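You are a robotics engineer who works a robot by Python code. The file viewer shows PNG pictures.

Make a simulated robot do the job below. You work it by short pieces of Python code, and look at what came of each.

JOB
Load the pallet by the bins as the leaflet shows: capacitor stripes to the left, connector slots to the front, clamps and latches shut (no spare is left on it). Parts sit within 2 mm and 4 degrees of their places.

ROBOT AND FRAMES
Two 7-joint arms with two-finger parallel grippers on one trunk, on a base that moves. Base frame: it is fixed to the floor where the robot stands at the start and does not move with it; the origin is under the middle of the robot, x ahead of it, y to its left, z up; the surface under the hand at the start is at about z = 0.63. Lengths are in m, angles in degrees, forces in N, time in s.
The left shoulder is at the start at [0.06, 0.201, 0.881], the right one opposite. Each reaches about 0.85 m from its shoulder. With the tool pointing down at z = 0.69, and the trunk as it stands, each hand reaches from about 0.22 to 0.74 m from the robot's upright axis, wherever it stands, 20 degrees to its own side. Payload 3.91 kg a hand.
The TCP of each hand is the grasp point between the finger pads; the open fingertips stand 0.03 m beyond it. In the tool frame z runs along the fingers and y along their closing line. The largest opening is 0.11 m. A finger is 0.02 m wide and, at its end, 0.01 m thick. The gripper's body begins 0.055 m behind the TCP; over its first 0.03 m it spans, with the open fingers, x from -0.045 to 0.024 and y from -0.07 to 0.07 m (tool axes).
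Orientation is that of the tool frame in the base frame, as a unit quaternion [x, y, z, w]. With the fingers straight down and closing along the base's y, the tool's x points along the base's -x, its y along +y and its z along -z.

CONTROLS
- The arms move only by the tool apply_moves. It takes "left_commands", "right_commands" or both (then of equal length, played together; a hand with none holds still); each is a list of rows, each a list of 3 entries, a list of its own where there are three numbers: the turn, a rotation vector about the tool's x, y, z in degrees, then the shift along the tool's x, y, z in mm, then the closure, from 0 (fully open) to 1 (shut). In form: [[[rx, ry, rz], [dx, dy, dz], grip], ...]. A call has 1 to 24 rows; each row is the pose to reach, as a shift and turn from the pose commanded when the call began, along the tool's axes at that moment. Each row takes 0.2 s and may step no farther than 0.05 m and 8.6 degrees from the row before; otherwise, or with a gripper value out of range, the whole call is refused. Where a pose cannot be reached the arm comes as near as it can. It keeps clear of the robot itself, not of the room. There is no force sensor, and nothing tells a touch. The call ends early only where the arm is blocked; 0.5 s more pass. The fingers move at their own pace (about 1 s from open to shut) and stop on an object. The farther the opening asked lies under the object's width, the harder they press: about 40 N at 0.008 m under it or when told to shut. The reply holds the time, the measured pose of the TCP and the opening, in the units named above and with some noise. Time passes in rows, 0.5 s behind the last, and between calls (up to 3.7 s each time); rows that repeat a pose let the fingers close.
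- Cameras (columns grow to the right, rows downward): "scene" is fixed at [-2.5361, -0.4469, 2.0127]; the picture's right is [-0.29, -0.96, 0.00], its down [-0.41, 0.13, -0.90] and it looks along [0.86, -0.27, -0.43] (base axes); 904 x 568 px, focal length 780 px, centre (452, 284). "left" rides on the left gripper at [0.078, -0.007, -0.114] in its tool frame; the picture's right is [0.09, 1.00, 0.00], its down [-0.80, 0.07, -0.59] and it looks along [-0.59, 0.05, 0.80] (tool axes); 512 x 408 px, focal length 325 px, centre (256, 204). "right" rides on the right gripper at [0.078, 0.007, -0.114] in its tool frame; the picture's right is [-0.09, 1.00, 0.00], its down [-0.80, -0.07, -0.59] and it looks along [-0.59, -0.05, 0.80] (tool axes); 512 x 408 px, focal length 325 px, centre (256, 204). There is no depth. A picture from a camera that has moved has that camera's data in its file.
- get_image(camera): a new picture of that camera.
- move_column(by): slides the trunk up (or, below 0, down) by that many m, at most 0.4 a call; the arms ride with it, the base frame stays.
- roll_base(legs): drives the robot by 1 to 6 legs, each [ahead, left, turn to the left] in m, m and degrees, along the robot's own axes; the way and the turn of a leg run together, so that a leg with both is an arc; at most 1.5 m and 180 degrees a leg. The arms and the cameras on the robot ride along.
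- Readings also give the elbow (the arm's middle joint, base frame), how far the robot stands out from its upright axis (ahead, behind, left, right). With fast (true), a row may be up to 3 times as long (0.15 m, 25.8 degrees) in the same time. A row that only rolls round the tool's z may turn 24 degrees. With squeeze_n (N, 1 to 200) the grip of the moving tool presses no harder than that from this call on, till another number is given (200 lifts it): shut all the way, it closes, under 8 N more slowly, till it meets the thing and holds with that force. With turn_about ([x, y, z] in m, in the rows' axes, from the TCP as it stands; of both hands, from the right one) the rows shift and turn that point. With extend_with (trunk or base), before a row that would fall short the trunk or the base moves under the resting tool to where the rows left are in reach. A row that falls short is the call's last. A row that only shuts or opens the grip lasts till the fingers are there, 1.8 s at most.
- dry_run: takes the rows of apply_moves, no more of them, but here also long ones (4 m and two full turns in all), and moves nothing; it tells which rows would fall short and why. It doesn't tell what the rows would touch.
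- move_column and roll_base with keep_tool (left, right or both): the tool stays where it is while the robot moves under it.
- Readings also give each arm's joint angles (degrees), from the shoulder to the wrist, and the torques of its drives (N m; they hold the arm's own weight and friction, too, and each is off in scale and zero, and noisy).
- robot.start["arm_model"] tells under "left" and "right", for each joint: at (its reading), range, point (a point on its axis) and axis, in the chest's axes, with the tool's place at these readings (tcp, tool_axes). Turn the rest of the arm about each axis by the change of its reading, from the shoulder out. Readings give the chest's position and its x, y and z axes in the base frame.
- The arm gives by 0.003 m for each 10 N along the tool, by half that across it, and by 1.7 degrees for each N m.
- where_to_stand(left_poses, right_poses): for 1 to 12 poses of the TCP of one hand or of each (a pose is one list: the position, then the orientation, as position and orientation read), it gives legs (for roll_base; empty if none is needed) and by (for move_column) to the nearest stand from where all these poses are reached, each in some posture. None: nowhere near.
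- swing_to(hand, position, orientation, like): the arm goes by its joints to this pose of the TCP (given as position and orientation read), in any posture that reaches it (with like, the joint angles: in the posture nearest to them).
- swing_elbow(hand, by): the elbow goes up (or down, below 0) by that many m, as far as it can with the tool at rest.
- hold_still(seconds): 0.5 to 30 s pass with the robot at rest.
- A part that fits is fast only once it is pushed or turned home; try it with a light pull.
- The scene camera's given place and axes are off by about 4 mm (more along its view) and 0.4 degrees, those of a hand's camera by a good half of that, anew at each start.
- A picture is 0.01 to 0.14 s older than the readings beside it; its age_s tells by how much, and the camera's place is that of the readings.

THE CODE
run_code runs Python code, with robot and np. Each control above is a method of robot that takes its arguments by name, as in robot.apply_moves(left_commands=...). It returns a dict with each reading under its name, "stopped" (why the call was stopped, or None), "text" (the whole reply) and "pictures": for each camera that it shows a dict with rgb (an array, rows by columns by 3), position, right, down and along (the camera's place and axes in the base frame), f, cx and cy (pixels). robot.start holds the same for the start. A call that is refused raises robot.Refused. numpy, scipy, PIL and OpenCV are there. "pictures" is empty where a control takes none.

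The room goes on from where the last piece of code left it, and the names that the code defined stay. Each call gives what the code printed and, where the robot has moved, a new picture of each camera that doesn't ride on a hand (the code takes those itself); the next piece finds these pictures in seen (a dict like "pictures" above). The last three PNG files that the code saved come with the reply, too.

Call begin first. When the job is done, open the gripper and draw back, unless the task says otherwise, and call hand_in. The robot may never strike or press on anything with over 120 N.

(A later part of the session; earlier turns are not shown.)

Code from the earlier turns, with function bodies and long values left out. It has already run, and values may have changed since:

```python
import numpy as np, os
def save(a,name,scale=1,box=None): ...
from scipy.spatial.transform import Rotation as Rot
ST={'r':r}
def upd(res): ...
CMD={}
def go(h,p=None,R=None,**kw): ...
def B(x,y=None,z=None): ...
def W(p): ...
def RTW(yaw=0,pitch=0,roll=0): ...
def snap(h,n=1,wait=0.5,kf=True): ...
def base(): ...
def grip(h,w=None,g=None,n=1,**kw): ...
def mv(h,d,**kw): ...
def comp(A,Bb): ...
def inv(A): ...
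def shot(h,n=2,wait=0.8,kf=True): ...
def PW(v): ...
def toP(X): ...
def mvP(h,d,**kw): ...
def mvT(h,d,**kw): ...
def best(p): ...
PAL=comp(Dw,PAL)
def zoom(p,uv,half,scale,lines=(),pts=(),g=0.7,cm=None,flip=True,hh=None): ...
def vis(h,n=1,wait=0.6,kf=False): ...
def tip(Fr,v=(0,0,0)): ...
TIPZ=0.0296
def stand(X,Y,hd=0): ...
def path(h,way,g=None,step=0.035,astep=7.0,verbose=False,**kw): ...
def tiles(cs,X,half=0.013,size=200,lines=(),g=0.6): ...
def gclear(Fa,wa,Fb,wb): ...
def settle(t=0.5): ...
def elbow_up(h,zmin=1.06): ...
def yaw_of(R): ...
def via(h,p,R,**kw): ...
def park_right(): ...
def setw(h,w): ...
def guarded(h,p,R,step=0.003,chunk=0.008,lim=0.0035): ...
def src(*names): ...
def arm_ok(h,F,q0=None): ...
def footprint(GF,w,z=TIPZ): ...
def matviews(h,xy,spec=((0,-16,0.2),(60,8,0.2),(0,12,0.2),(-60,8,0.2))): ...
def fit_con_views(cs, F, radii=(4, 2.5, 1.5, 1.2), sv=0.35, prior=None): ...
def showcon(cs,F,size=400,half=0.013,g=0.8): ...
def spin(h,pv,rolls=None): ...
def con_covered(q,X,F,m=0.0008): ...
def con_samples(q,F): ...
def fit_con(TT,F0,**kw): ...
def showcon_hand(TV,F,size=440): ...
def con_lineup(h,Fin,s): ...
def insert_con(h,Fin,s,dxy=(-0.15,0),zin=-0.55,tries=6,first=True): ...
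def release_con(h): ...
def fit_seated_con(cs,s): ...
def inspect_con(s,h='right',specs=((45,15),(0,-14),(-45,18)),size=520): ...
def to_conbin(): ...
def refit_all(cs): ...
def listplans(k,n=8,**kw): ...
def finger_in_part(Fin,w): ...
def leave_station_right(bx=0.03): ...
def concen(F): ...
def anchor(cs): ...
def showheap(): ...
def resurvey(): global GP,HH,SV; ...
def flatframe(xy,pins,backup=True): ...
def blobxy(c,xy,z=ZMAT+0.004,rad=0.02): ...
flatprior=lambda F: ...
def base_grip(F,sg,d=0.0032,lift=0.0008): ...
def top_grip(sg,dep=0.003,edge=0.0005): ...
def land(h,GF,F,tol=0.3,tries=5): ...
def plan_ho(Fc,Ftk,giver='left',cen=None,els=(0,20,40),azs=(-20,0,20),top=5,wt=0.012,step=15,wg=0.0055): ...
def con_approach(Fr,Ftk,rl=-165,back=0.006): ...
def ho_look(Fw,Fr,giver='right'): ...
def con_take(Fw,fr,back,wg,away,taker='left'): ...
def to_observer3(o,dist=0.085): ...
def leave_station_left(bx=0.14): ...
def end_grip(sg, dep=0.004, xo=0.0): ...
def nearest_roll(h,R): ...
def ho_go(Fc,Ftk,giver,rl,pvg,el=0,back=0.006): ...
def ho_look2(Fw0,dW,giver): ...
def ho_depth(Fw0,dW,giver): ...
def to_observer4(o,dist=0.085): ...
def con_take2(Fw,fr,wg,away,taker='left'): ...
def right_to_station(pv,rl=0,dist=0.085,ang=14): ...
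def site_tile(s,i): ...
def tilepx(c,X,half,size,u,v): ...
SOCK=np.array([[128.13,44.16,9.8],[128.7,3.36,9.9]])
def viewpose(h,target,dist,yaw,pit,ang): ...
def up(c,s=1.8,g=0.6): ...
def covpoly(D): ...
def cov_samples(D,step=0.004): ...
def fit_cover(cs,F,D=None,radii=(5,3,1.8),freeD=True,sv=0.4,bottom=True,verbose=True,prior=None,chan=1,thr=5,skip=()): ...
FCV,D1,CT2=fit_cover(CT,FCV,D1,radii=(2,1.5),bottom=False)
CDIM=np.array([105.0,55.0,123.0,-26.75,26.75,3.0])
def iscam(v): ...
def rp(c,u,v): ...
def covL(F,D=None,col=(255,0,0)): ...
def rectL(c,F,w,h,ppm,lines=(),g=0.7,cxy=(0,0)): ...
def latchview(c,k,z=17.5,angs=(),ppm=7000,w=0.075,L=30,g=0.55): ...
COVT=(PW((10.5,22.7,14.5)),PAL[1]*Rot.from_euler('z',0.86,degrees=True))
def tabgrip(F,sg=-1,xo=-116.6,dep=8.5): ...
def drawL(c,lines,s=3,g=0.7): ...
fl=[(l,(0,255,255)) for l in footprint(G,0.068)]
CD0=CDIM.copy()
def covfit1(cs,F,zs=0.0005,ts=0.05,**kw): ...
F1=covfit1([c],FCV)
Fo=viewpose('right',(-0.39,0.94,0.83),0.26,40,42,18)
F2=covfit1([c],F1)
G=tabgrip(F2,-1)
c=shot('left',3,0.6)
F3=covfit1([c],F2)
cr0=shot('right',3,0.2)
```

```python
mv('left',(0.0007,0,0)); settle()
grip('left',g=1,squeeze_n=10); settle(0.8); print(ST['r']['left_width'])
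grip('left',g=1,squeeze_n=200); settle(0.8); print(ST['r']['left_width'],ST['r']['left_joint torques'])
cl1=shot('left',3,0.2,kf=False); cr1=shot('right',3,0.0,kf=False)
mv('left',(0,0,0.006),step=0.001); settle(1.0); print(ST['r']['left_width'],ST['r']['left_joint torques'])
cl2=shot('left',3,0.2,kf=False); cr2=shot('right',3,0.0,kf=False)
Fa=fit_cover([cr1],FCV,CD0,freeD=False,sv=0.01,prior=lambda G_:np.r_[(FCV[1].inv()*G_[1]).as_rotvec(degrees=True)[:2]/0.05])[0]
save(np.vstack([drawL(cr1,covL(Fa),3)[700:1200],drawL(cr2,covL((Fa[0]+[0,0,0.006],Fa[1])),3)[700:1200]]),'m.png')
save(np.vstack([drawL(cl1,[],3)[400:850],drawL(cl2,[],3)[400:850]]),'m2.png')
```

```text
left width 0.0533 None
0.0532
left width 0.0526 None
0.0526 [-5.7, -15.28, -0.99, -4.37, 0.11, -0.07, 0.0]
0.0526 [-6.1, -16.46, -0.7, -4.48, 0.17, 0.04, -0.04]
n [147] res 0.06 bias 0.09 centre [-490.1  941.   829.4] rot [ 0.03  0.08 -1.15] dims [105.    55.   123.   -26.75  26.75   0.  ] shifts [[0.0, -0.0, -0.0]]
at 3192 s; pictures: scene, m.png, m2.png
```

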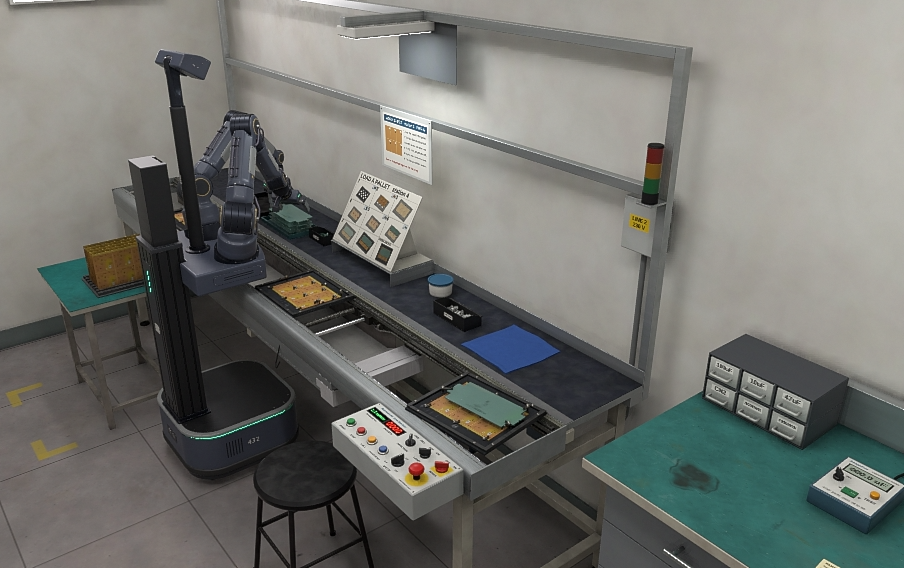

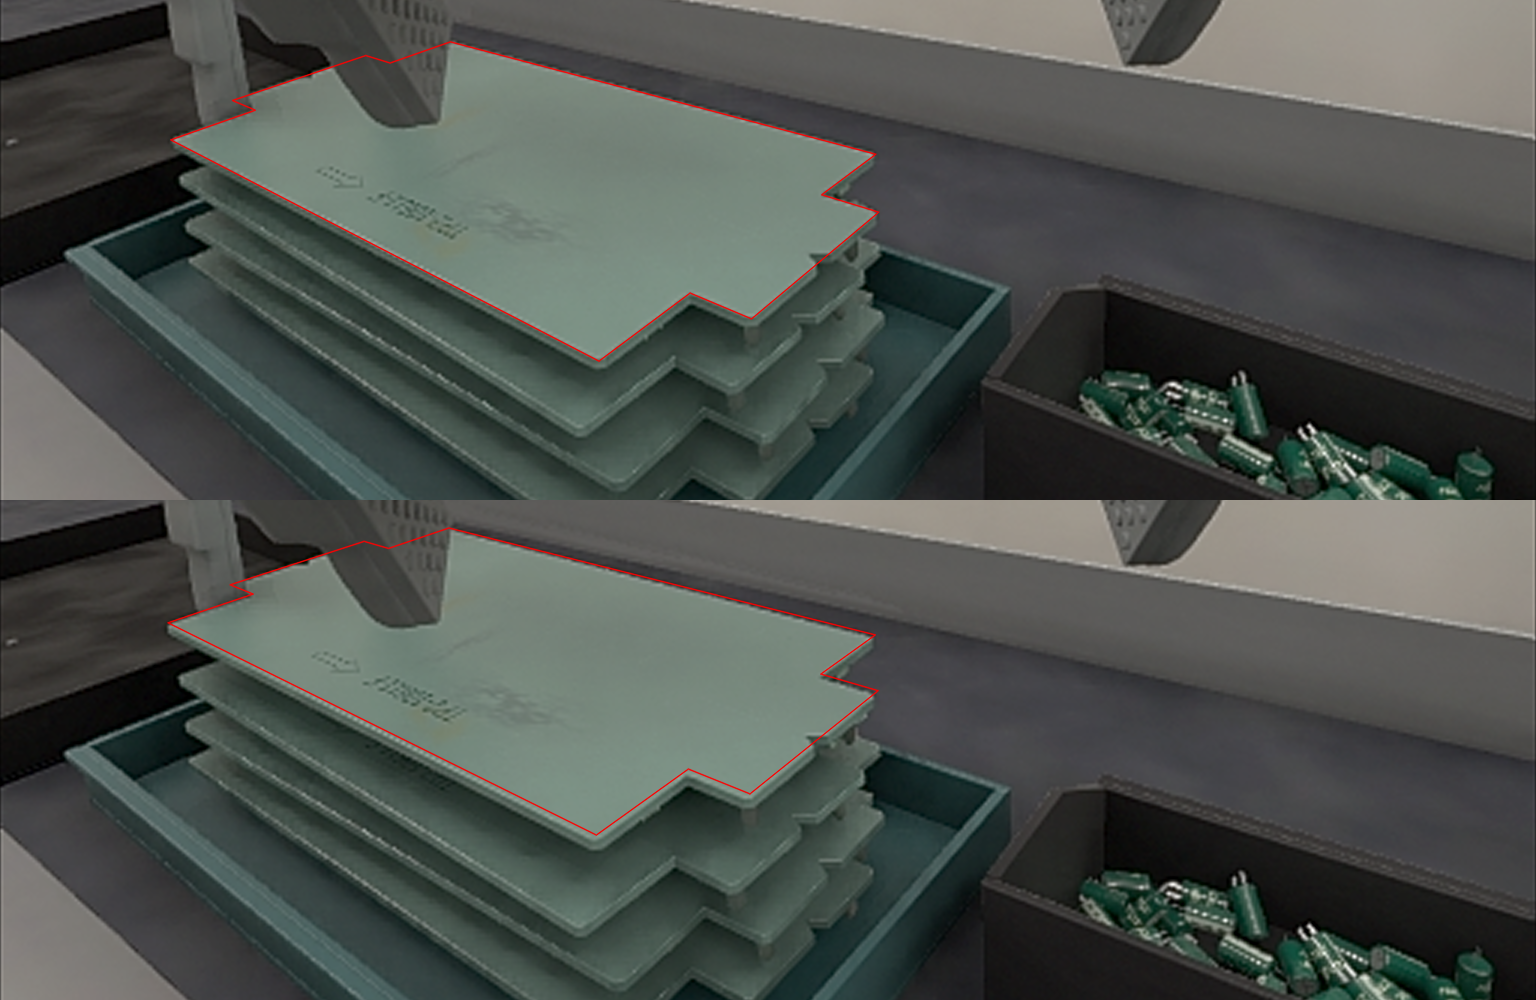

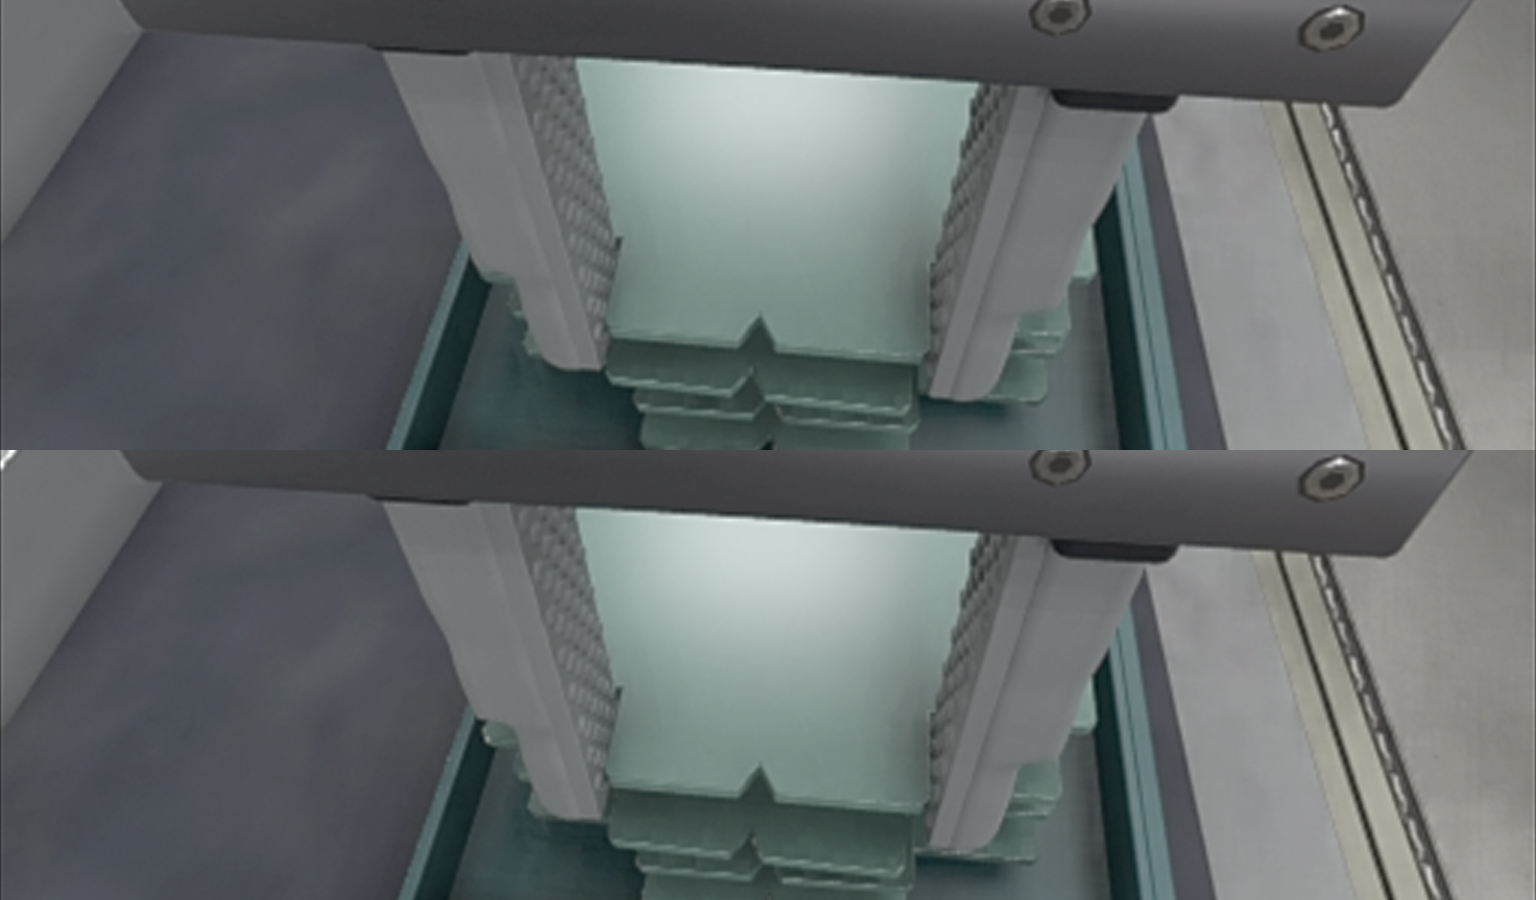

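```python
def covpose(c,F): return fit_cover([c],F,CD0,freeD=False,sv=0.01,radii=(3,2,1.5),verbose=False)[0]
def farz(F): return round((F[0]+F[1].apply([0.118,0,0]))[2]*1e3,2),round((F[0]+F[1].apply([-0.118,0,0]))[2]*1e3,2)
Fb=covpose(cr2,(Fa[0]+[0,0,0.005],Fa[1])); print('before',farz(Fa),'lifted',farz(Fb))
upd(robot.hold_still(seconds=30)); cr3=shot('right',3,0.0,kf=False); Fc_=covpose(cr3,Fb); print('30 s',farz(Fc_),ST['r']['left_width'])
p0=CMD['left'][0].copy()
path('left',[(p0+[0,0,d],CMD['left'][1]) for d in (0.02,0.0,0.02,0.0)],step=0.02); settle(1.0)
cr4=shot('right',3,0.0,kf=False); Fd=covpose(cr4,Fc_); print('after bobbing',farz(Fd),ST['r']['left_width'])
X=Fb[0]+Fb[1].apply([0.115,-0.02,-0.005]); save(np.hstack([tiles([c],X,0.03,550,covL(Fb),g=0.6) for c in (cr2,cr3,cr4)]),'m.png')
```

```text
before (np.float64(829.24), np.float64(829.55)) lifted (np.float64(833.89), np.float64(835.0))
30 s (np.float64(833.12), np.float64(835.06)) 0.0526
after bobbing (np.float64(832.97), np.float64(834.97)) 0.0526
at 3225 s; pictures: scene, m.png
```

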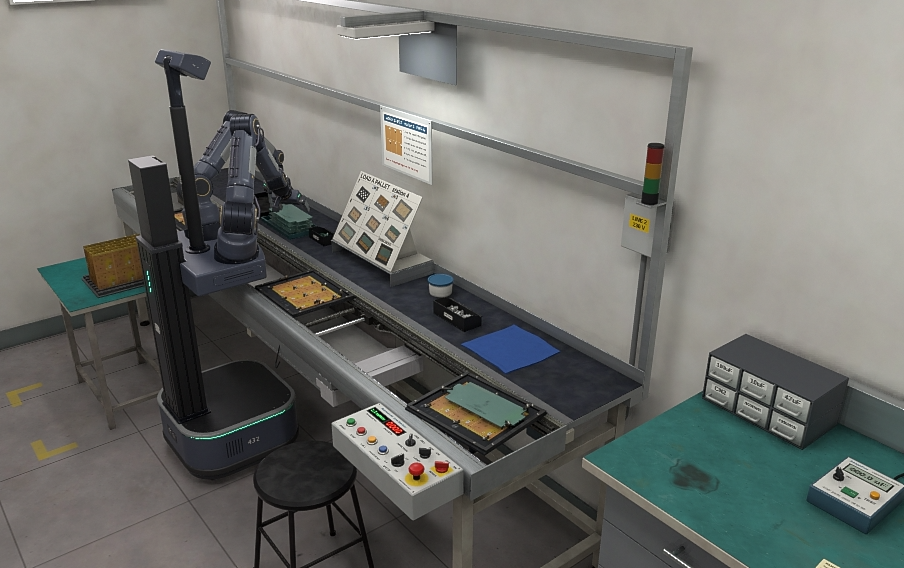

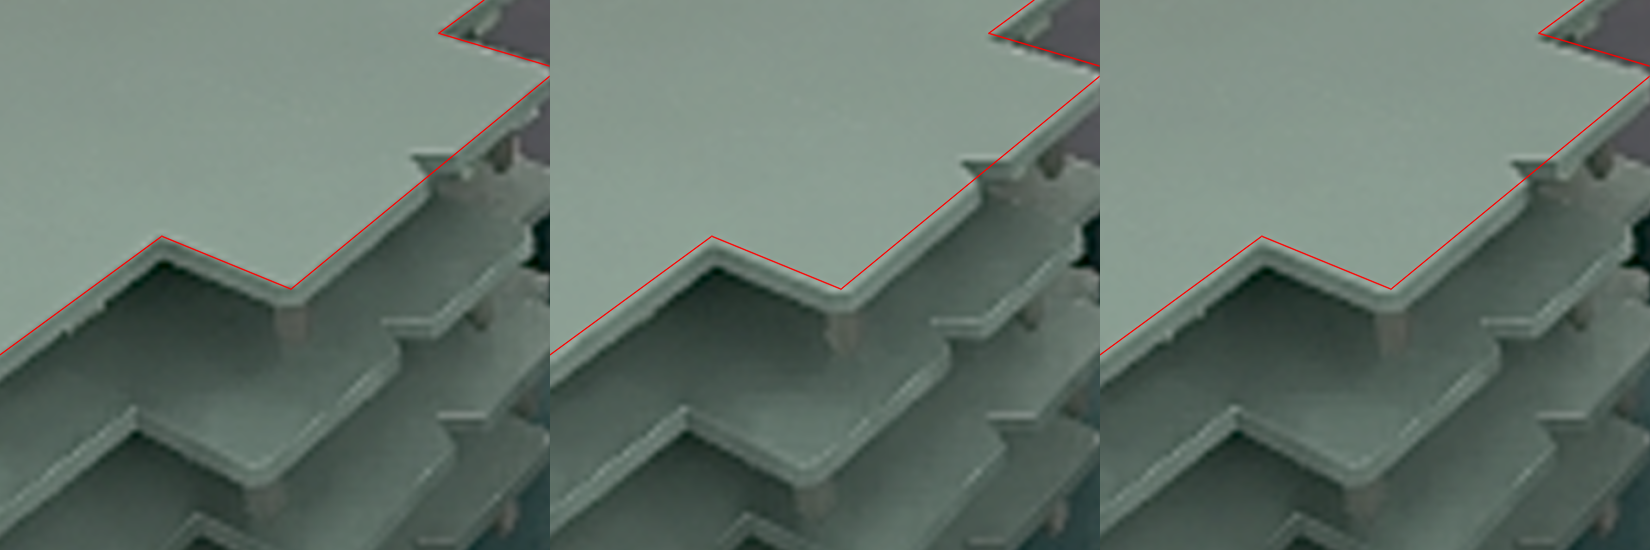

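```python
FIN=comp(inv(best(snap('left',1,0,False))),Fd); print((FIN[0]*1e3).round(1),FIN[1].as_rotvec(degrees=True).round(1))
mvT('right',(0,0,-70),step=0.02); via('right',B(0.0,0.78,1.0),RTW(30,15),g=0,step=0.025,astep=6); b=base(); via('right',B(b[0]+0.36,b[1]+0.34,1.0),RTW(0,0),g=0,step=0.025)
mv('left',(0,0,0.03),step=0.006); mv('left',(0,0,0.06),step=0.012)
Ft=comp(COVT,inv(FIN)); print(W(Ft[0]),yaw_of(Ft[1]))
z=CMD['left'][0][2]
go('left',B(b[0]-0.16,b[1]+0.405,z),Ft[1],step=0.012); print(ST['r']['left_joint angles'],ST['r']['left_width'])
stand(0.185,0.285); print(W(CMD['left'][0]),ST['r']['left_width'])
c=shot('left',2,0.5); save(up(c,2.4,0.7),'m.png')
```

```text
[-116.1   -0.1   21.5] [   0.7 -179.7    0.4]
[0.0294 0.6885 0.7955] -88.3839915795423
[-40.9, 31.5, -37.5, 112.3, -1.9, 44.5, -79.7] 0.0526
base [ 0.1831  0.2794 -0.1   ] None
[0.0262 0.6879 0.9468] 0.0526
at 3245 s; pictures: scene, m.png
```

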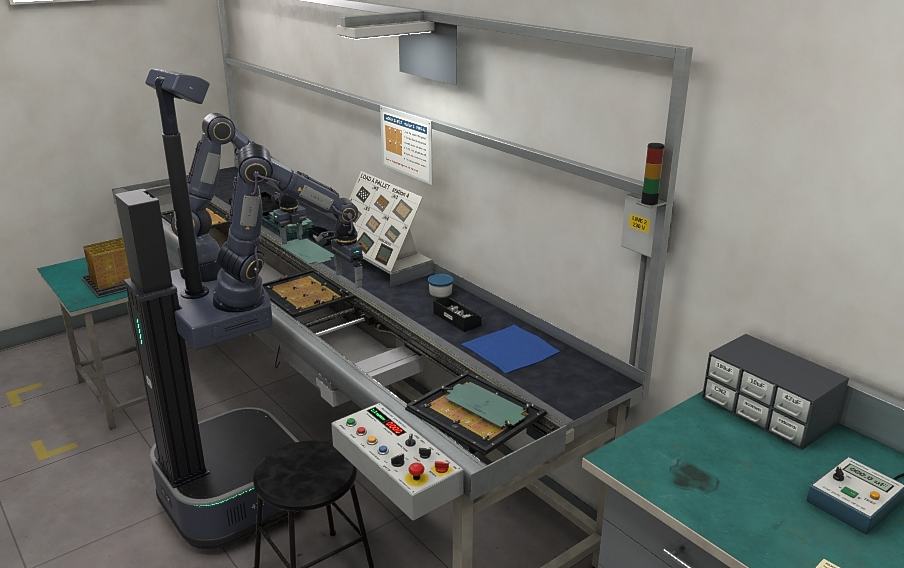

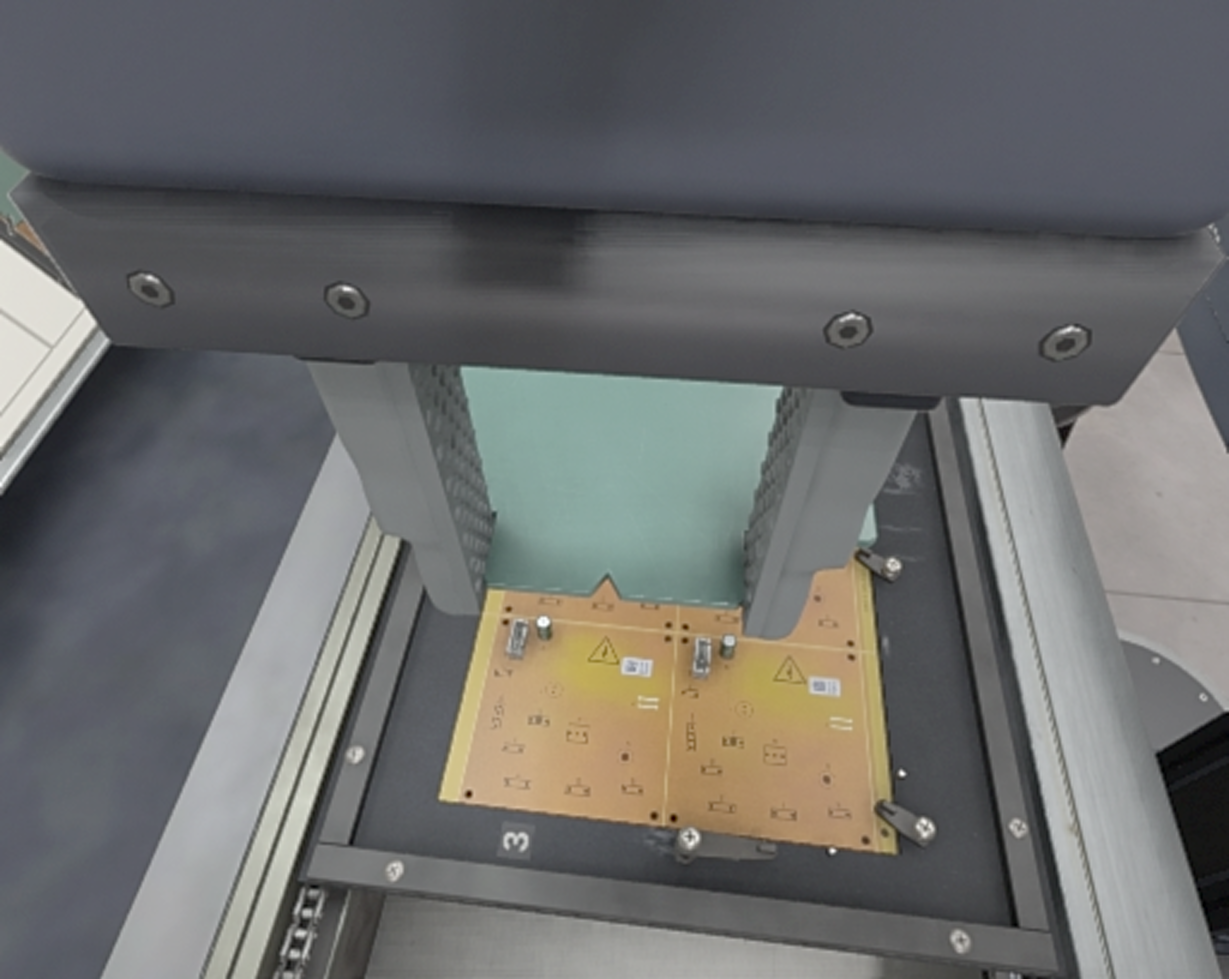

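```python
Ft=comp(COVT,inv(FIN)); go('left',Ft[0]+[0,0,0.08],Ft[1],step=0.012); c=vis('left',2,kf=True); print('vis-cmd',(toP(tip(c['tool']))-toP(tip(CMD['left']))).round(2),(c['tool'][1]*CMD['left'][1].inv()).as_rotvec(degrees=True).round(2))
go('left',Ft[0]+[0,0,0.034],Ft[1],step=0.008)
tg=W(PW((125,22,22)))
V1=viewpose('right',tg,0.245,90,38,18); V2=viewpose('right',tg+[-0.015,0,0],0.26,15,35,18)
for V in (V1,V2): print(W(tip(V)).round(3),arm_ok('right',V)[:2],round(gclear(V,0.11,CMD['left'],0.053)*1e3))
via('right',V2[0]+B(0.08,-0.03,0.10),V2[1],g=0,step=0.025,astep=6); elbow_up('right',1.2); print(ST['r']['right_joint angles'])
via('right',*V2,g=0,step=0.015); r2=vis('right',3,0.8)
via('right',(V1[0]+V2[0])/2+B(0.05,-0.05,0.04),RTW(52,36),step=0.02,astep=6); via('right',*V1,step=0.02,astep=6); r1=vis('right',3,0.8); print(ST['r']['right_joint angles'])
cl=vis('left',2,0.0); F0=comp(cl['tool'],FIN)
save(np.vstack([drawL(r2,covL(F0),3)[560:1200],drawL(r1,covL(F0),3)[560:1200]]),'m.png'); print(len(r1.get('e',[])),len(r2.get('e',[])))
```

```text
vis-cmd [ 0.44 -0.58 -0.22] [ 0.05 -0.18 -0.07]
[0.313 0.699 0.854] (np.True_, np.float64(40.58287624172201)) 231
[0.268 0.634 0.865] (np.True_, np.float64(4.681603682308026)) 126
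[-21.2, -8.8, -5.5, 151.0, -70.4, 18.5, 58.9]
[23.7, 38.4, 14.8, 111.7, -165.0, -35.1, 65.9]
40 34
at 3259 s; pictures: scene, m.png
```

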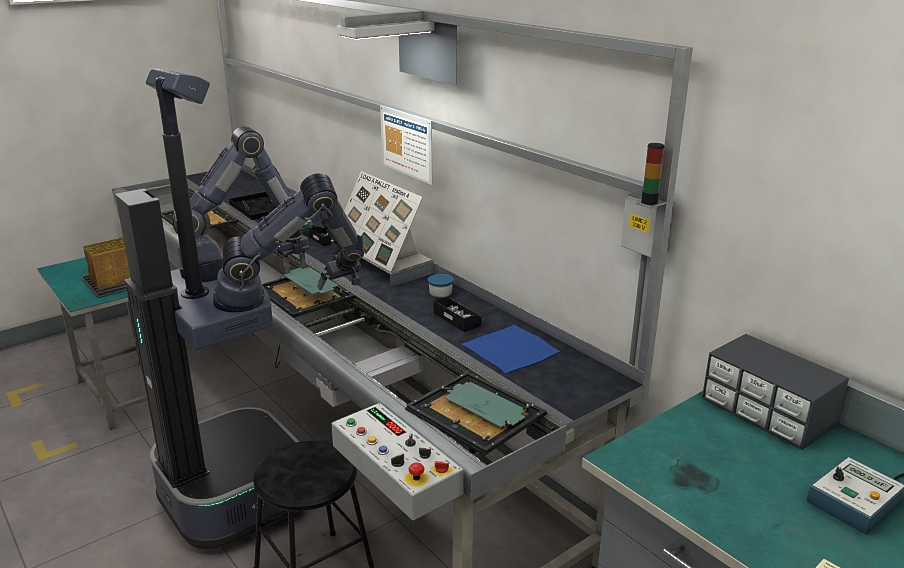

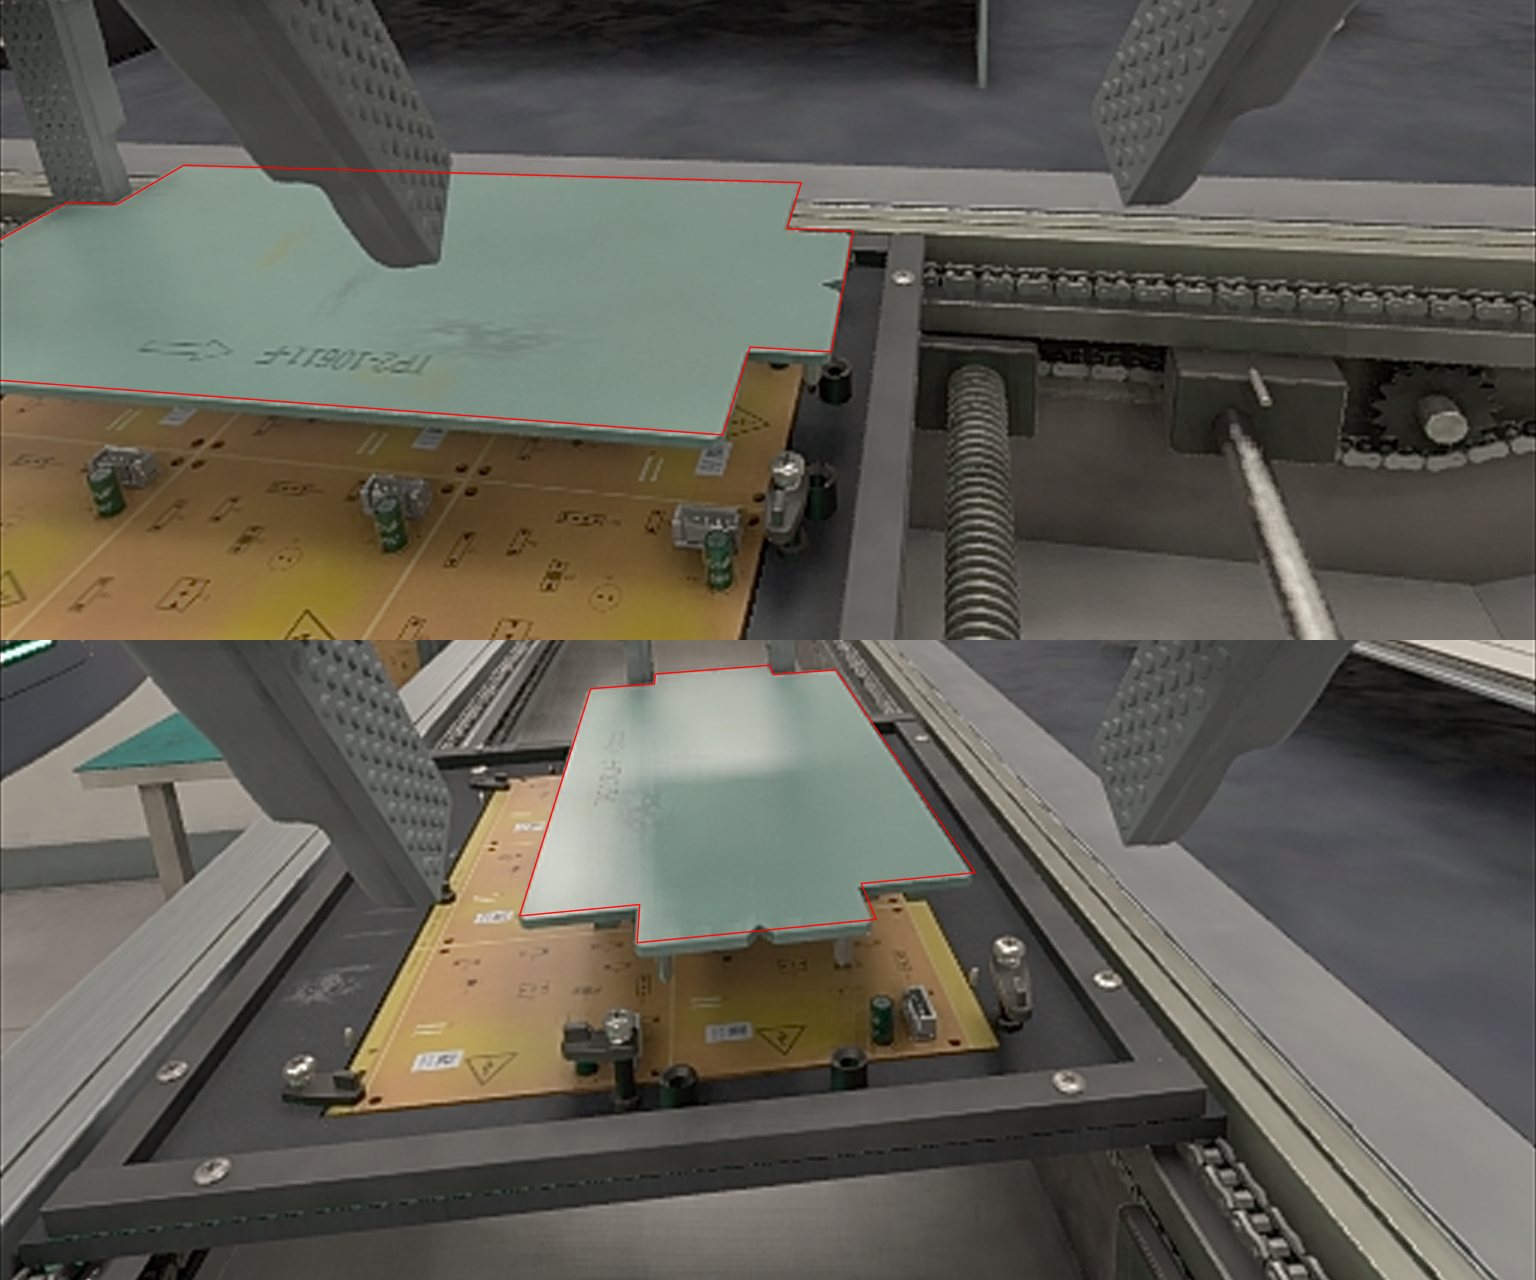

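```python
def covrep(F,nm=''):
    e=toP(F[0]+F[1].apply([0.118,0,0]))-toP(COVT[0]+COVT[1].apply([0.118,0,0])); e2=toP(F[0]+F[1].apply([-0.118,0,0]))-toP(COVT[0]+COVT[1].apply([-0.118,0,0]))
    print(nm,'pin end',e.round(2),'held end',e2.round(2),'rot',(COVT[1].inv()*F[1]).as_rotvec(degrees=True).round(2)); return e,e2
covrep(F0,'from left hand')
F1=fit_cover([r1,r2],F0,CD0,freeD=False,sv=0.1,radii=(2.5,1.8,1.4),bottom=False,thr=3)[0]; covrep(F1,'from right cam')
PINS=np.array([COVT[1].inv().apply(PW(s)-COVT[0]) for s in SOCK]); print(PINS*1e3)
def pinL(F,col=(0,255,255),zt=-0.0135): return [([F[0]+F[1].apply([p[0],p[1],z]) for z in (-0.003,zt)],col) for p in PINS]
def sockL(): 
    t=np.linspace(0,2*np.pi,25); return [([PW((s[0]+r*np.cos(a),s[1]+r*np.sin(a),s[2])) for a in t],(255,255,0)) for s in SOCK for r in (4.4,)]
def pinview(cs,F,half=0.022,size=600):
    return np.hstack([tiles([c],(F[0]+F[1].apply([p[0],p[1],-0.008])+PW(s))/2,half,size,covL(F)+pinL(F)+sockL(),g=0.55) for c in cs for p,s in list(zip(PINS,SOCK))[::-1]])
a=pinview([r1,r2],F1,0.026,700); save(np.vstack([a[:,:1400],a[:,1400:]]),'m.png')
```

```text
from left hand pin end [ 0.42 -0.55 34.04] held end [ 0.41 -0.3  33.61] rot [ 0.02 -0.1  -0.06]
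n [144  48] res 0.11 bias -0.07 centre [145.  690.7 807.6] rot [0.44 0.22 1.22] dims [105.    55.   123.   -26.75  26.75   0.  ] shifts [[0.0, -0.1, 0.1], [-0.0, 0.1, -0.1]]
from right cam pin end [-0.62 -0.78 32.94] held end [-0.62 -1.02 33.42] rot [0.49 0.12 0.06]
[[117.9388  19.692   -4.7   ]
 [117.8964 -21.1119  -4.6   ]]
at 3259 s; pictures: m.png
```

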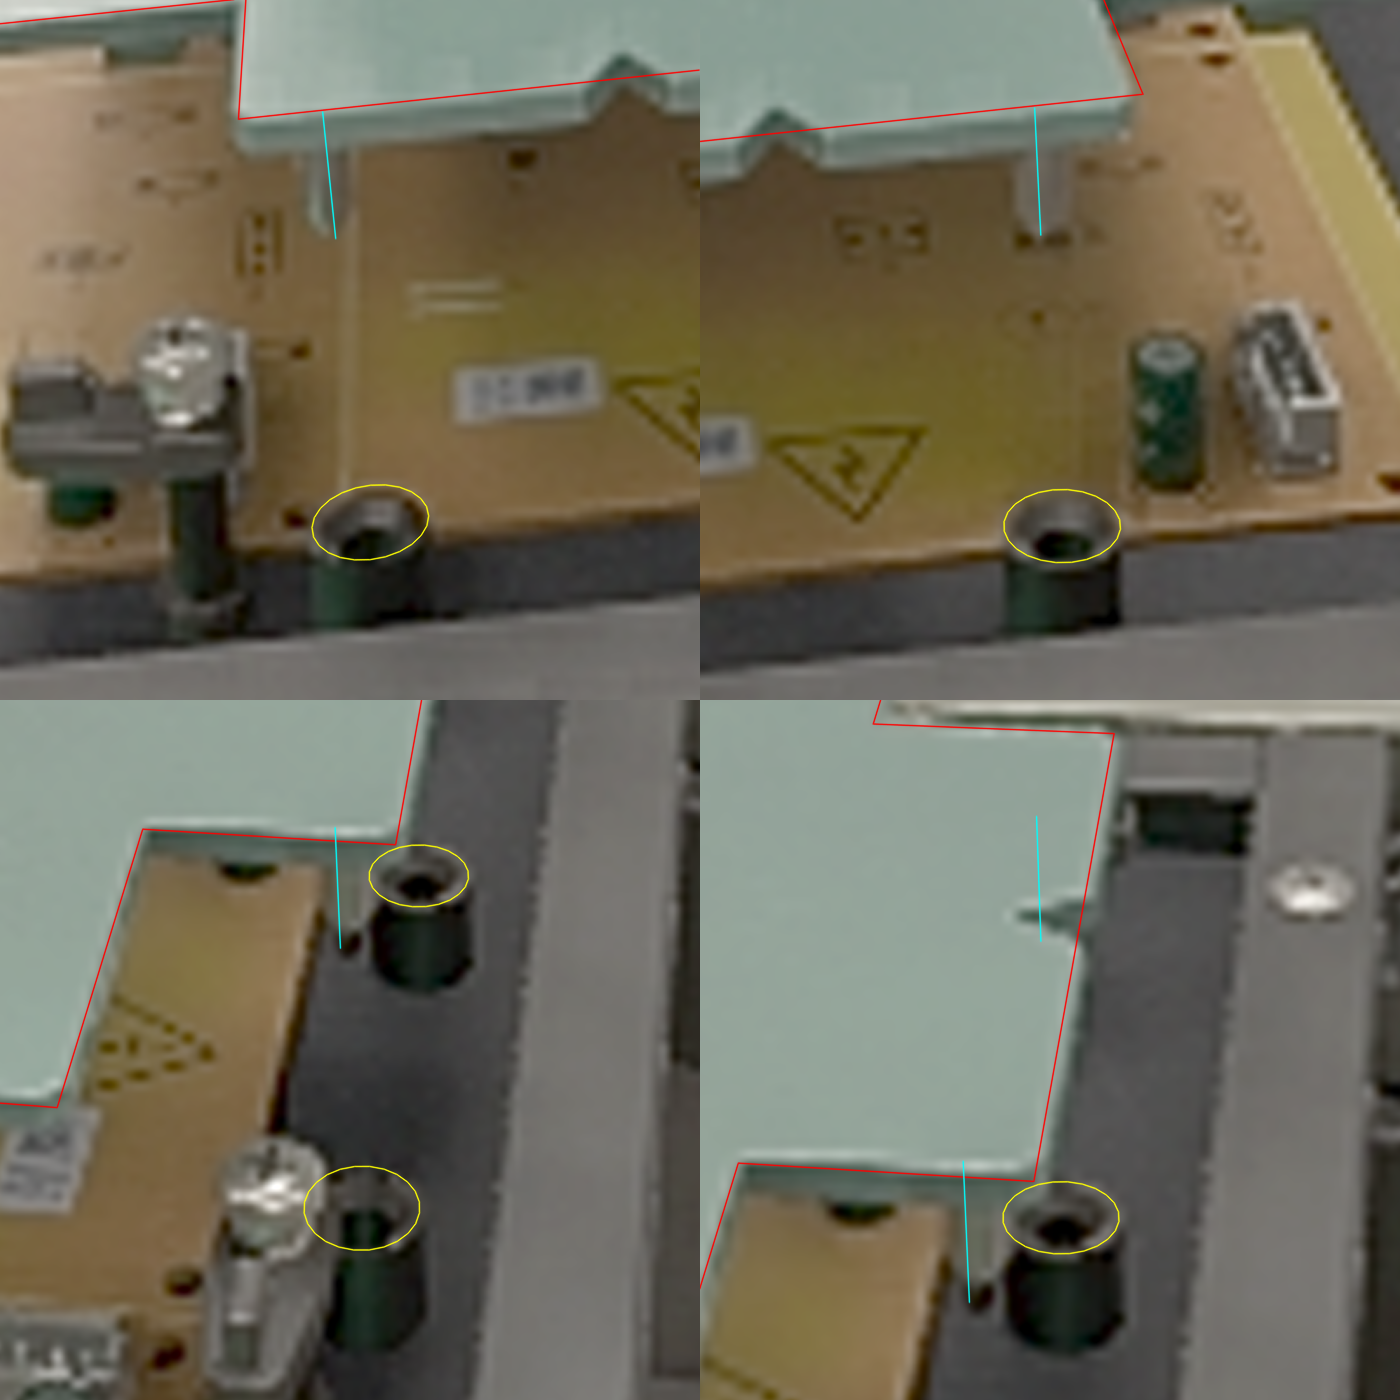

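```python
FIN0=FIN
cl=vis('left',2,0.0); Fm=(F1[0]+PAL[1].apply([0.0005,0.0001,0]),PAL[1]*Rot.from_euler('xyz',[0.25,0.12,0.88],degrees=True)); FIN=comp(inv(cl['tool']),Fm)
def cov_step(d,step=0.004,look=True):
    cl=vis('left',1,0.3); want=comp((COVT[0]+PAL[1].apply([0,0,d*1e-3]),COVT[1]),inv(FIN))
    dp=want[0]-cl['tool'][0]; dR=want[1]*cl['tool'][1].inv(); go('left',CMD['left'][0]+dp,dR*CMD['left'][1],step=step); return cov_look()
def cov_look():
    global r1,Fnow
    cl=vis('left',2,0.7); Fl_=comp(cl['tool'],FIN); covrep(Fl_,'left '); r1=vis('right',3,0.0)
    Fnow=fit_cover([r1],Fl_,CD0,freeD=False,sv=0.01,radii=(2.5,1.8,1.4),bottom=False,thr=3,verbose=False,prior=lambda G_:[(toP(G_[0])[0]-toP(Fl_[0])[0])/0.15,(toP(G_[0]+G_[1].apply([-0.118,0,0]))[2]-toP(Fl_[0]+Fl_[1].apply([-0.118,0,0]))[2])/0.15])[0]; covrep(Fnow,'right'); print('torques',ST['r']['left_joint torques'])
    return Fnow
F=cov_step(13.0); save(pinview([r1],F,0.022,700),'m.png')
```

```text
left  pin end [ 0.07  0.33 12.92] held end [ 0.07  0.4  13.38] rot [-0.29  0.11 -0.02]
right pin end [ 0.02  0.27 12.53] held end [ 0.02  0.22 13.41] rot [0.1  0.21 0.01]
torques [-4.66, -12.78, 0.07, -2.15, 0.08, 0.03, -0.03]
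at 3262 s; pictures: scene, m.png
```

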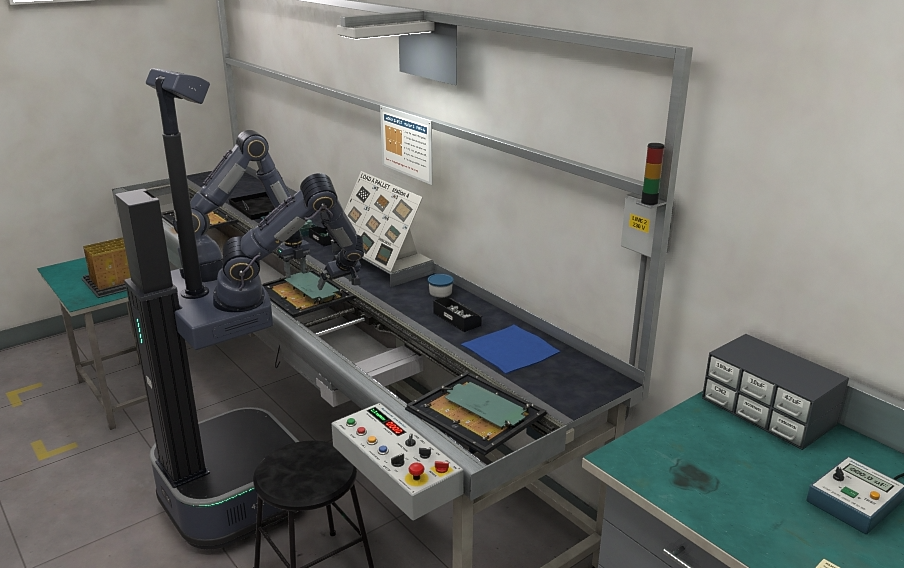

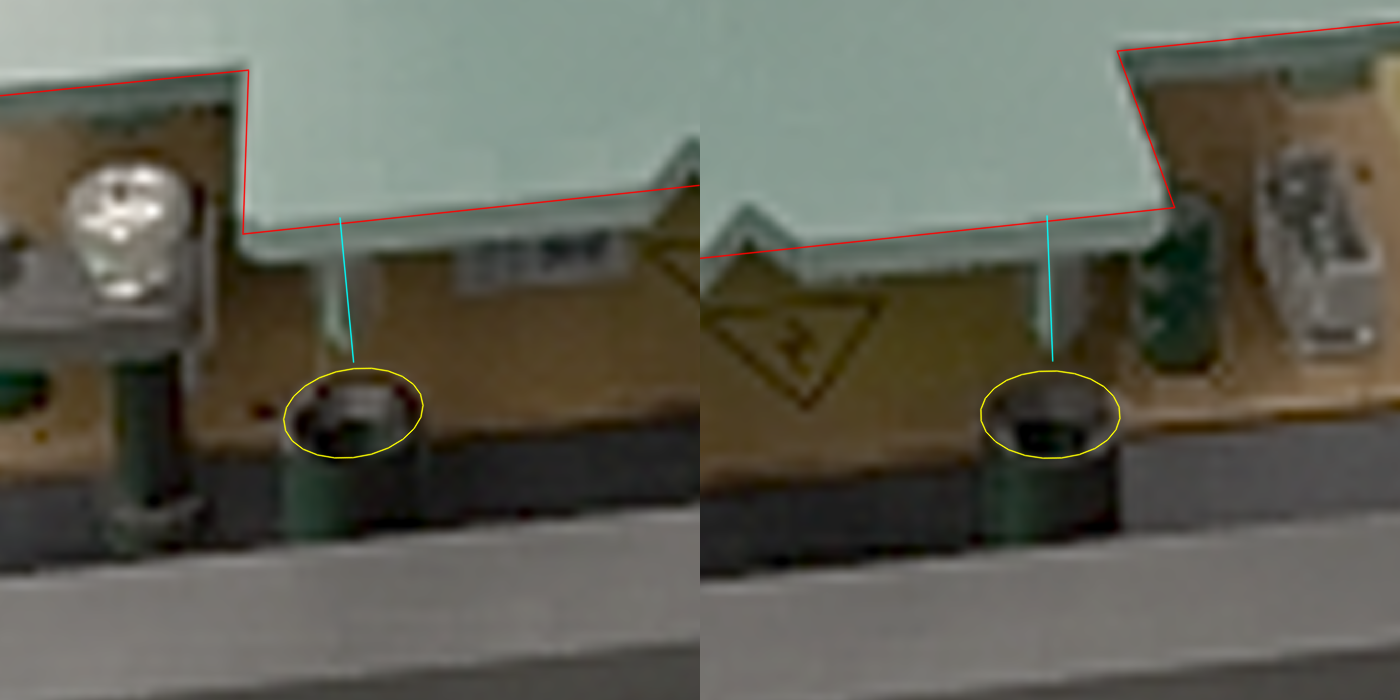

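```python
mvP('left',(0,-0.2,-5.5),step=0.0015); F=cov_look(); a=pinview([r1],F,0.02,600)
mvP('left',(0,0,-4.0),step=0.001); F=cov_look(); save(np.vstack([a,pinview([r1],F,0.02,600)]),'m.png')
```

```text
left  pin end [-0.34 -0.29  7.43] held end [-0.34 -0.4   7.7 ] rot [-0.2   0.07  0.03]
right pin end [-0.36 -0.48  6.71] held end [-0.36 -0.35  7.68] rot [-0.11  0.24 -0.03]
torques [-5.28, -12.91, -0.22, -2.19, 0.2, -0.02, -0.03]
left  pin end [ 0.04 -0.18  3.75] held end [ 0.05 -0.45  4.03] rot [-0.25  0.07  0.07]
right pin end [ 0.05 -0.31  3.25] held end [ 0.06 -0.35  3.94] rot [-0.02  0.17  0.01]
torques [-5.19, -12.72, 0.16, -1.7, 0.14, -0.04, -0.07]
at 3266 s; pictures: scene, m.png
```

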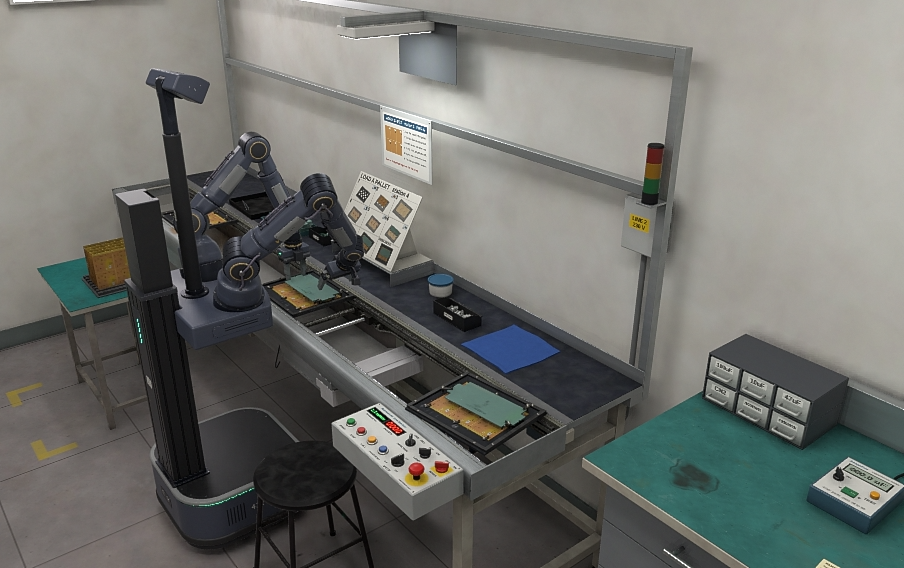

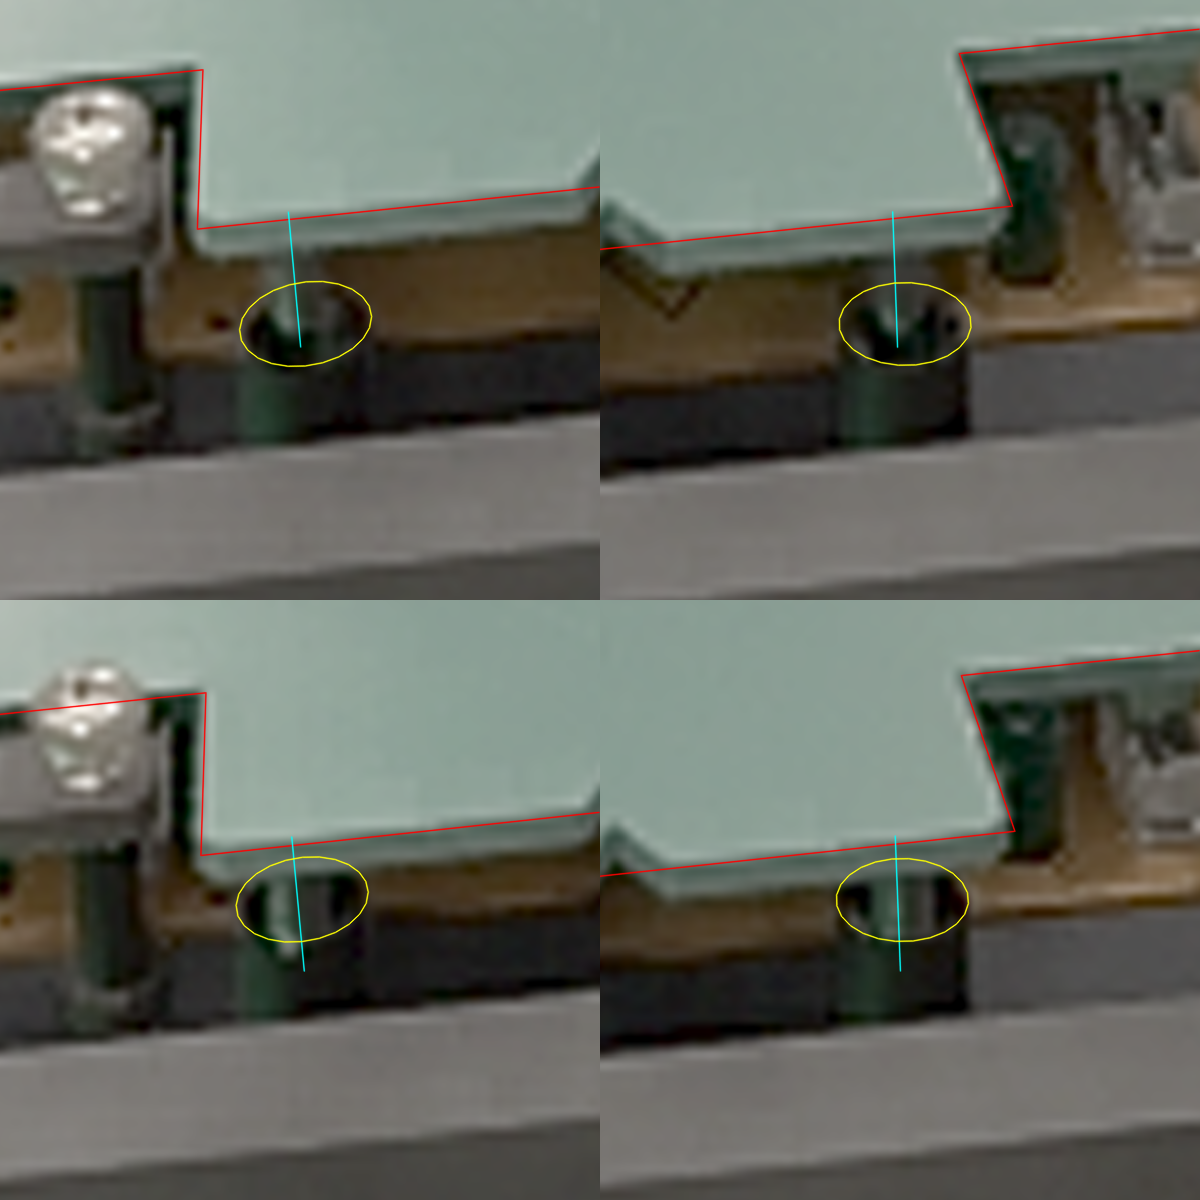

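```python
mvP('left',(0,0.2,-2.2),step=0.001); F=cov_look()
mvP('left',(0,0,-1.6),step=0.001); F=cov_look(); a=pinview([r1],F,0.02,600)
mvP('left',(0,0,-1.2),step=0.001); F=cov_look(); save(np.vstack([a,pinview([r1],F,0.02,600)]),'m.png')
```

```text
left  pin end [-0.09 -0.3   3.3 ] held end [-0.09  0.13  1.99] rot [-0.24 -0.32 -0.1 ]
right pin end [-0.09 -0.16  3.  ] held end [-0.09  0.43  1.92] rot [-0.17 -0.26 -0.14]
torques [-5.53, -12.37, 1.2, -1.99, 0.33, -0.08, -0.03]
left  pin end [-0.42 -0.24  2.56] held end [-0.42  0.09  0.53] rot [-0.2  -0.49 -0.08]
right pin end [-0.37 -0.24  2.52] held end [-0.37  0.53  0.39] rot [-0.07 -0.51 -0.19]
torques [-5.45, -11.44, 0.23, -1.74, 0.12, -0.05, 0.01]
left  pin end [-0.39 -0.4   1.7 ] held end [-0.39  0.18 -0.15] rot [-0.05 -0.45 -0.14]
right pin end [-0.35 -0.24  2.27] held end [-0.35  0.55 -0.23] rot [ 0.13 -0.61 -0.19]
torques [-5.45, -12.12, 1.04, -1.61, 0.28, -0.01, 0.07]
at 3270 s; pictures: scene, m.png
```

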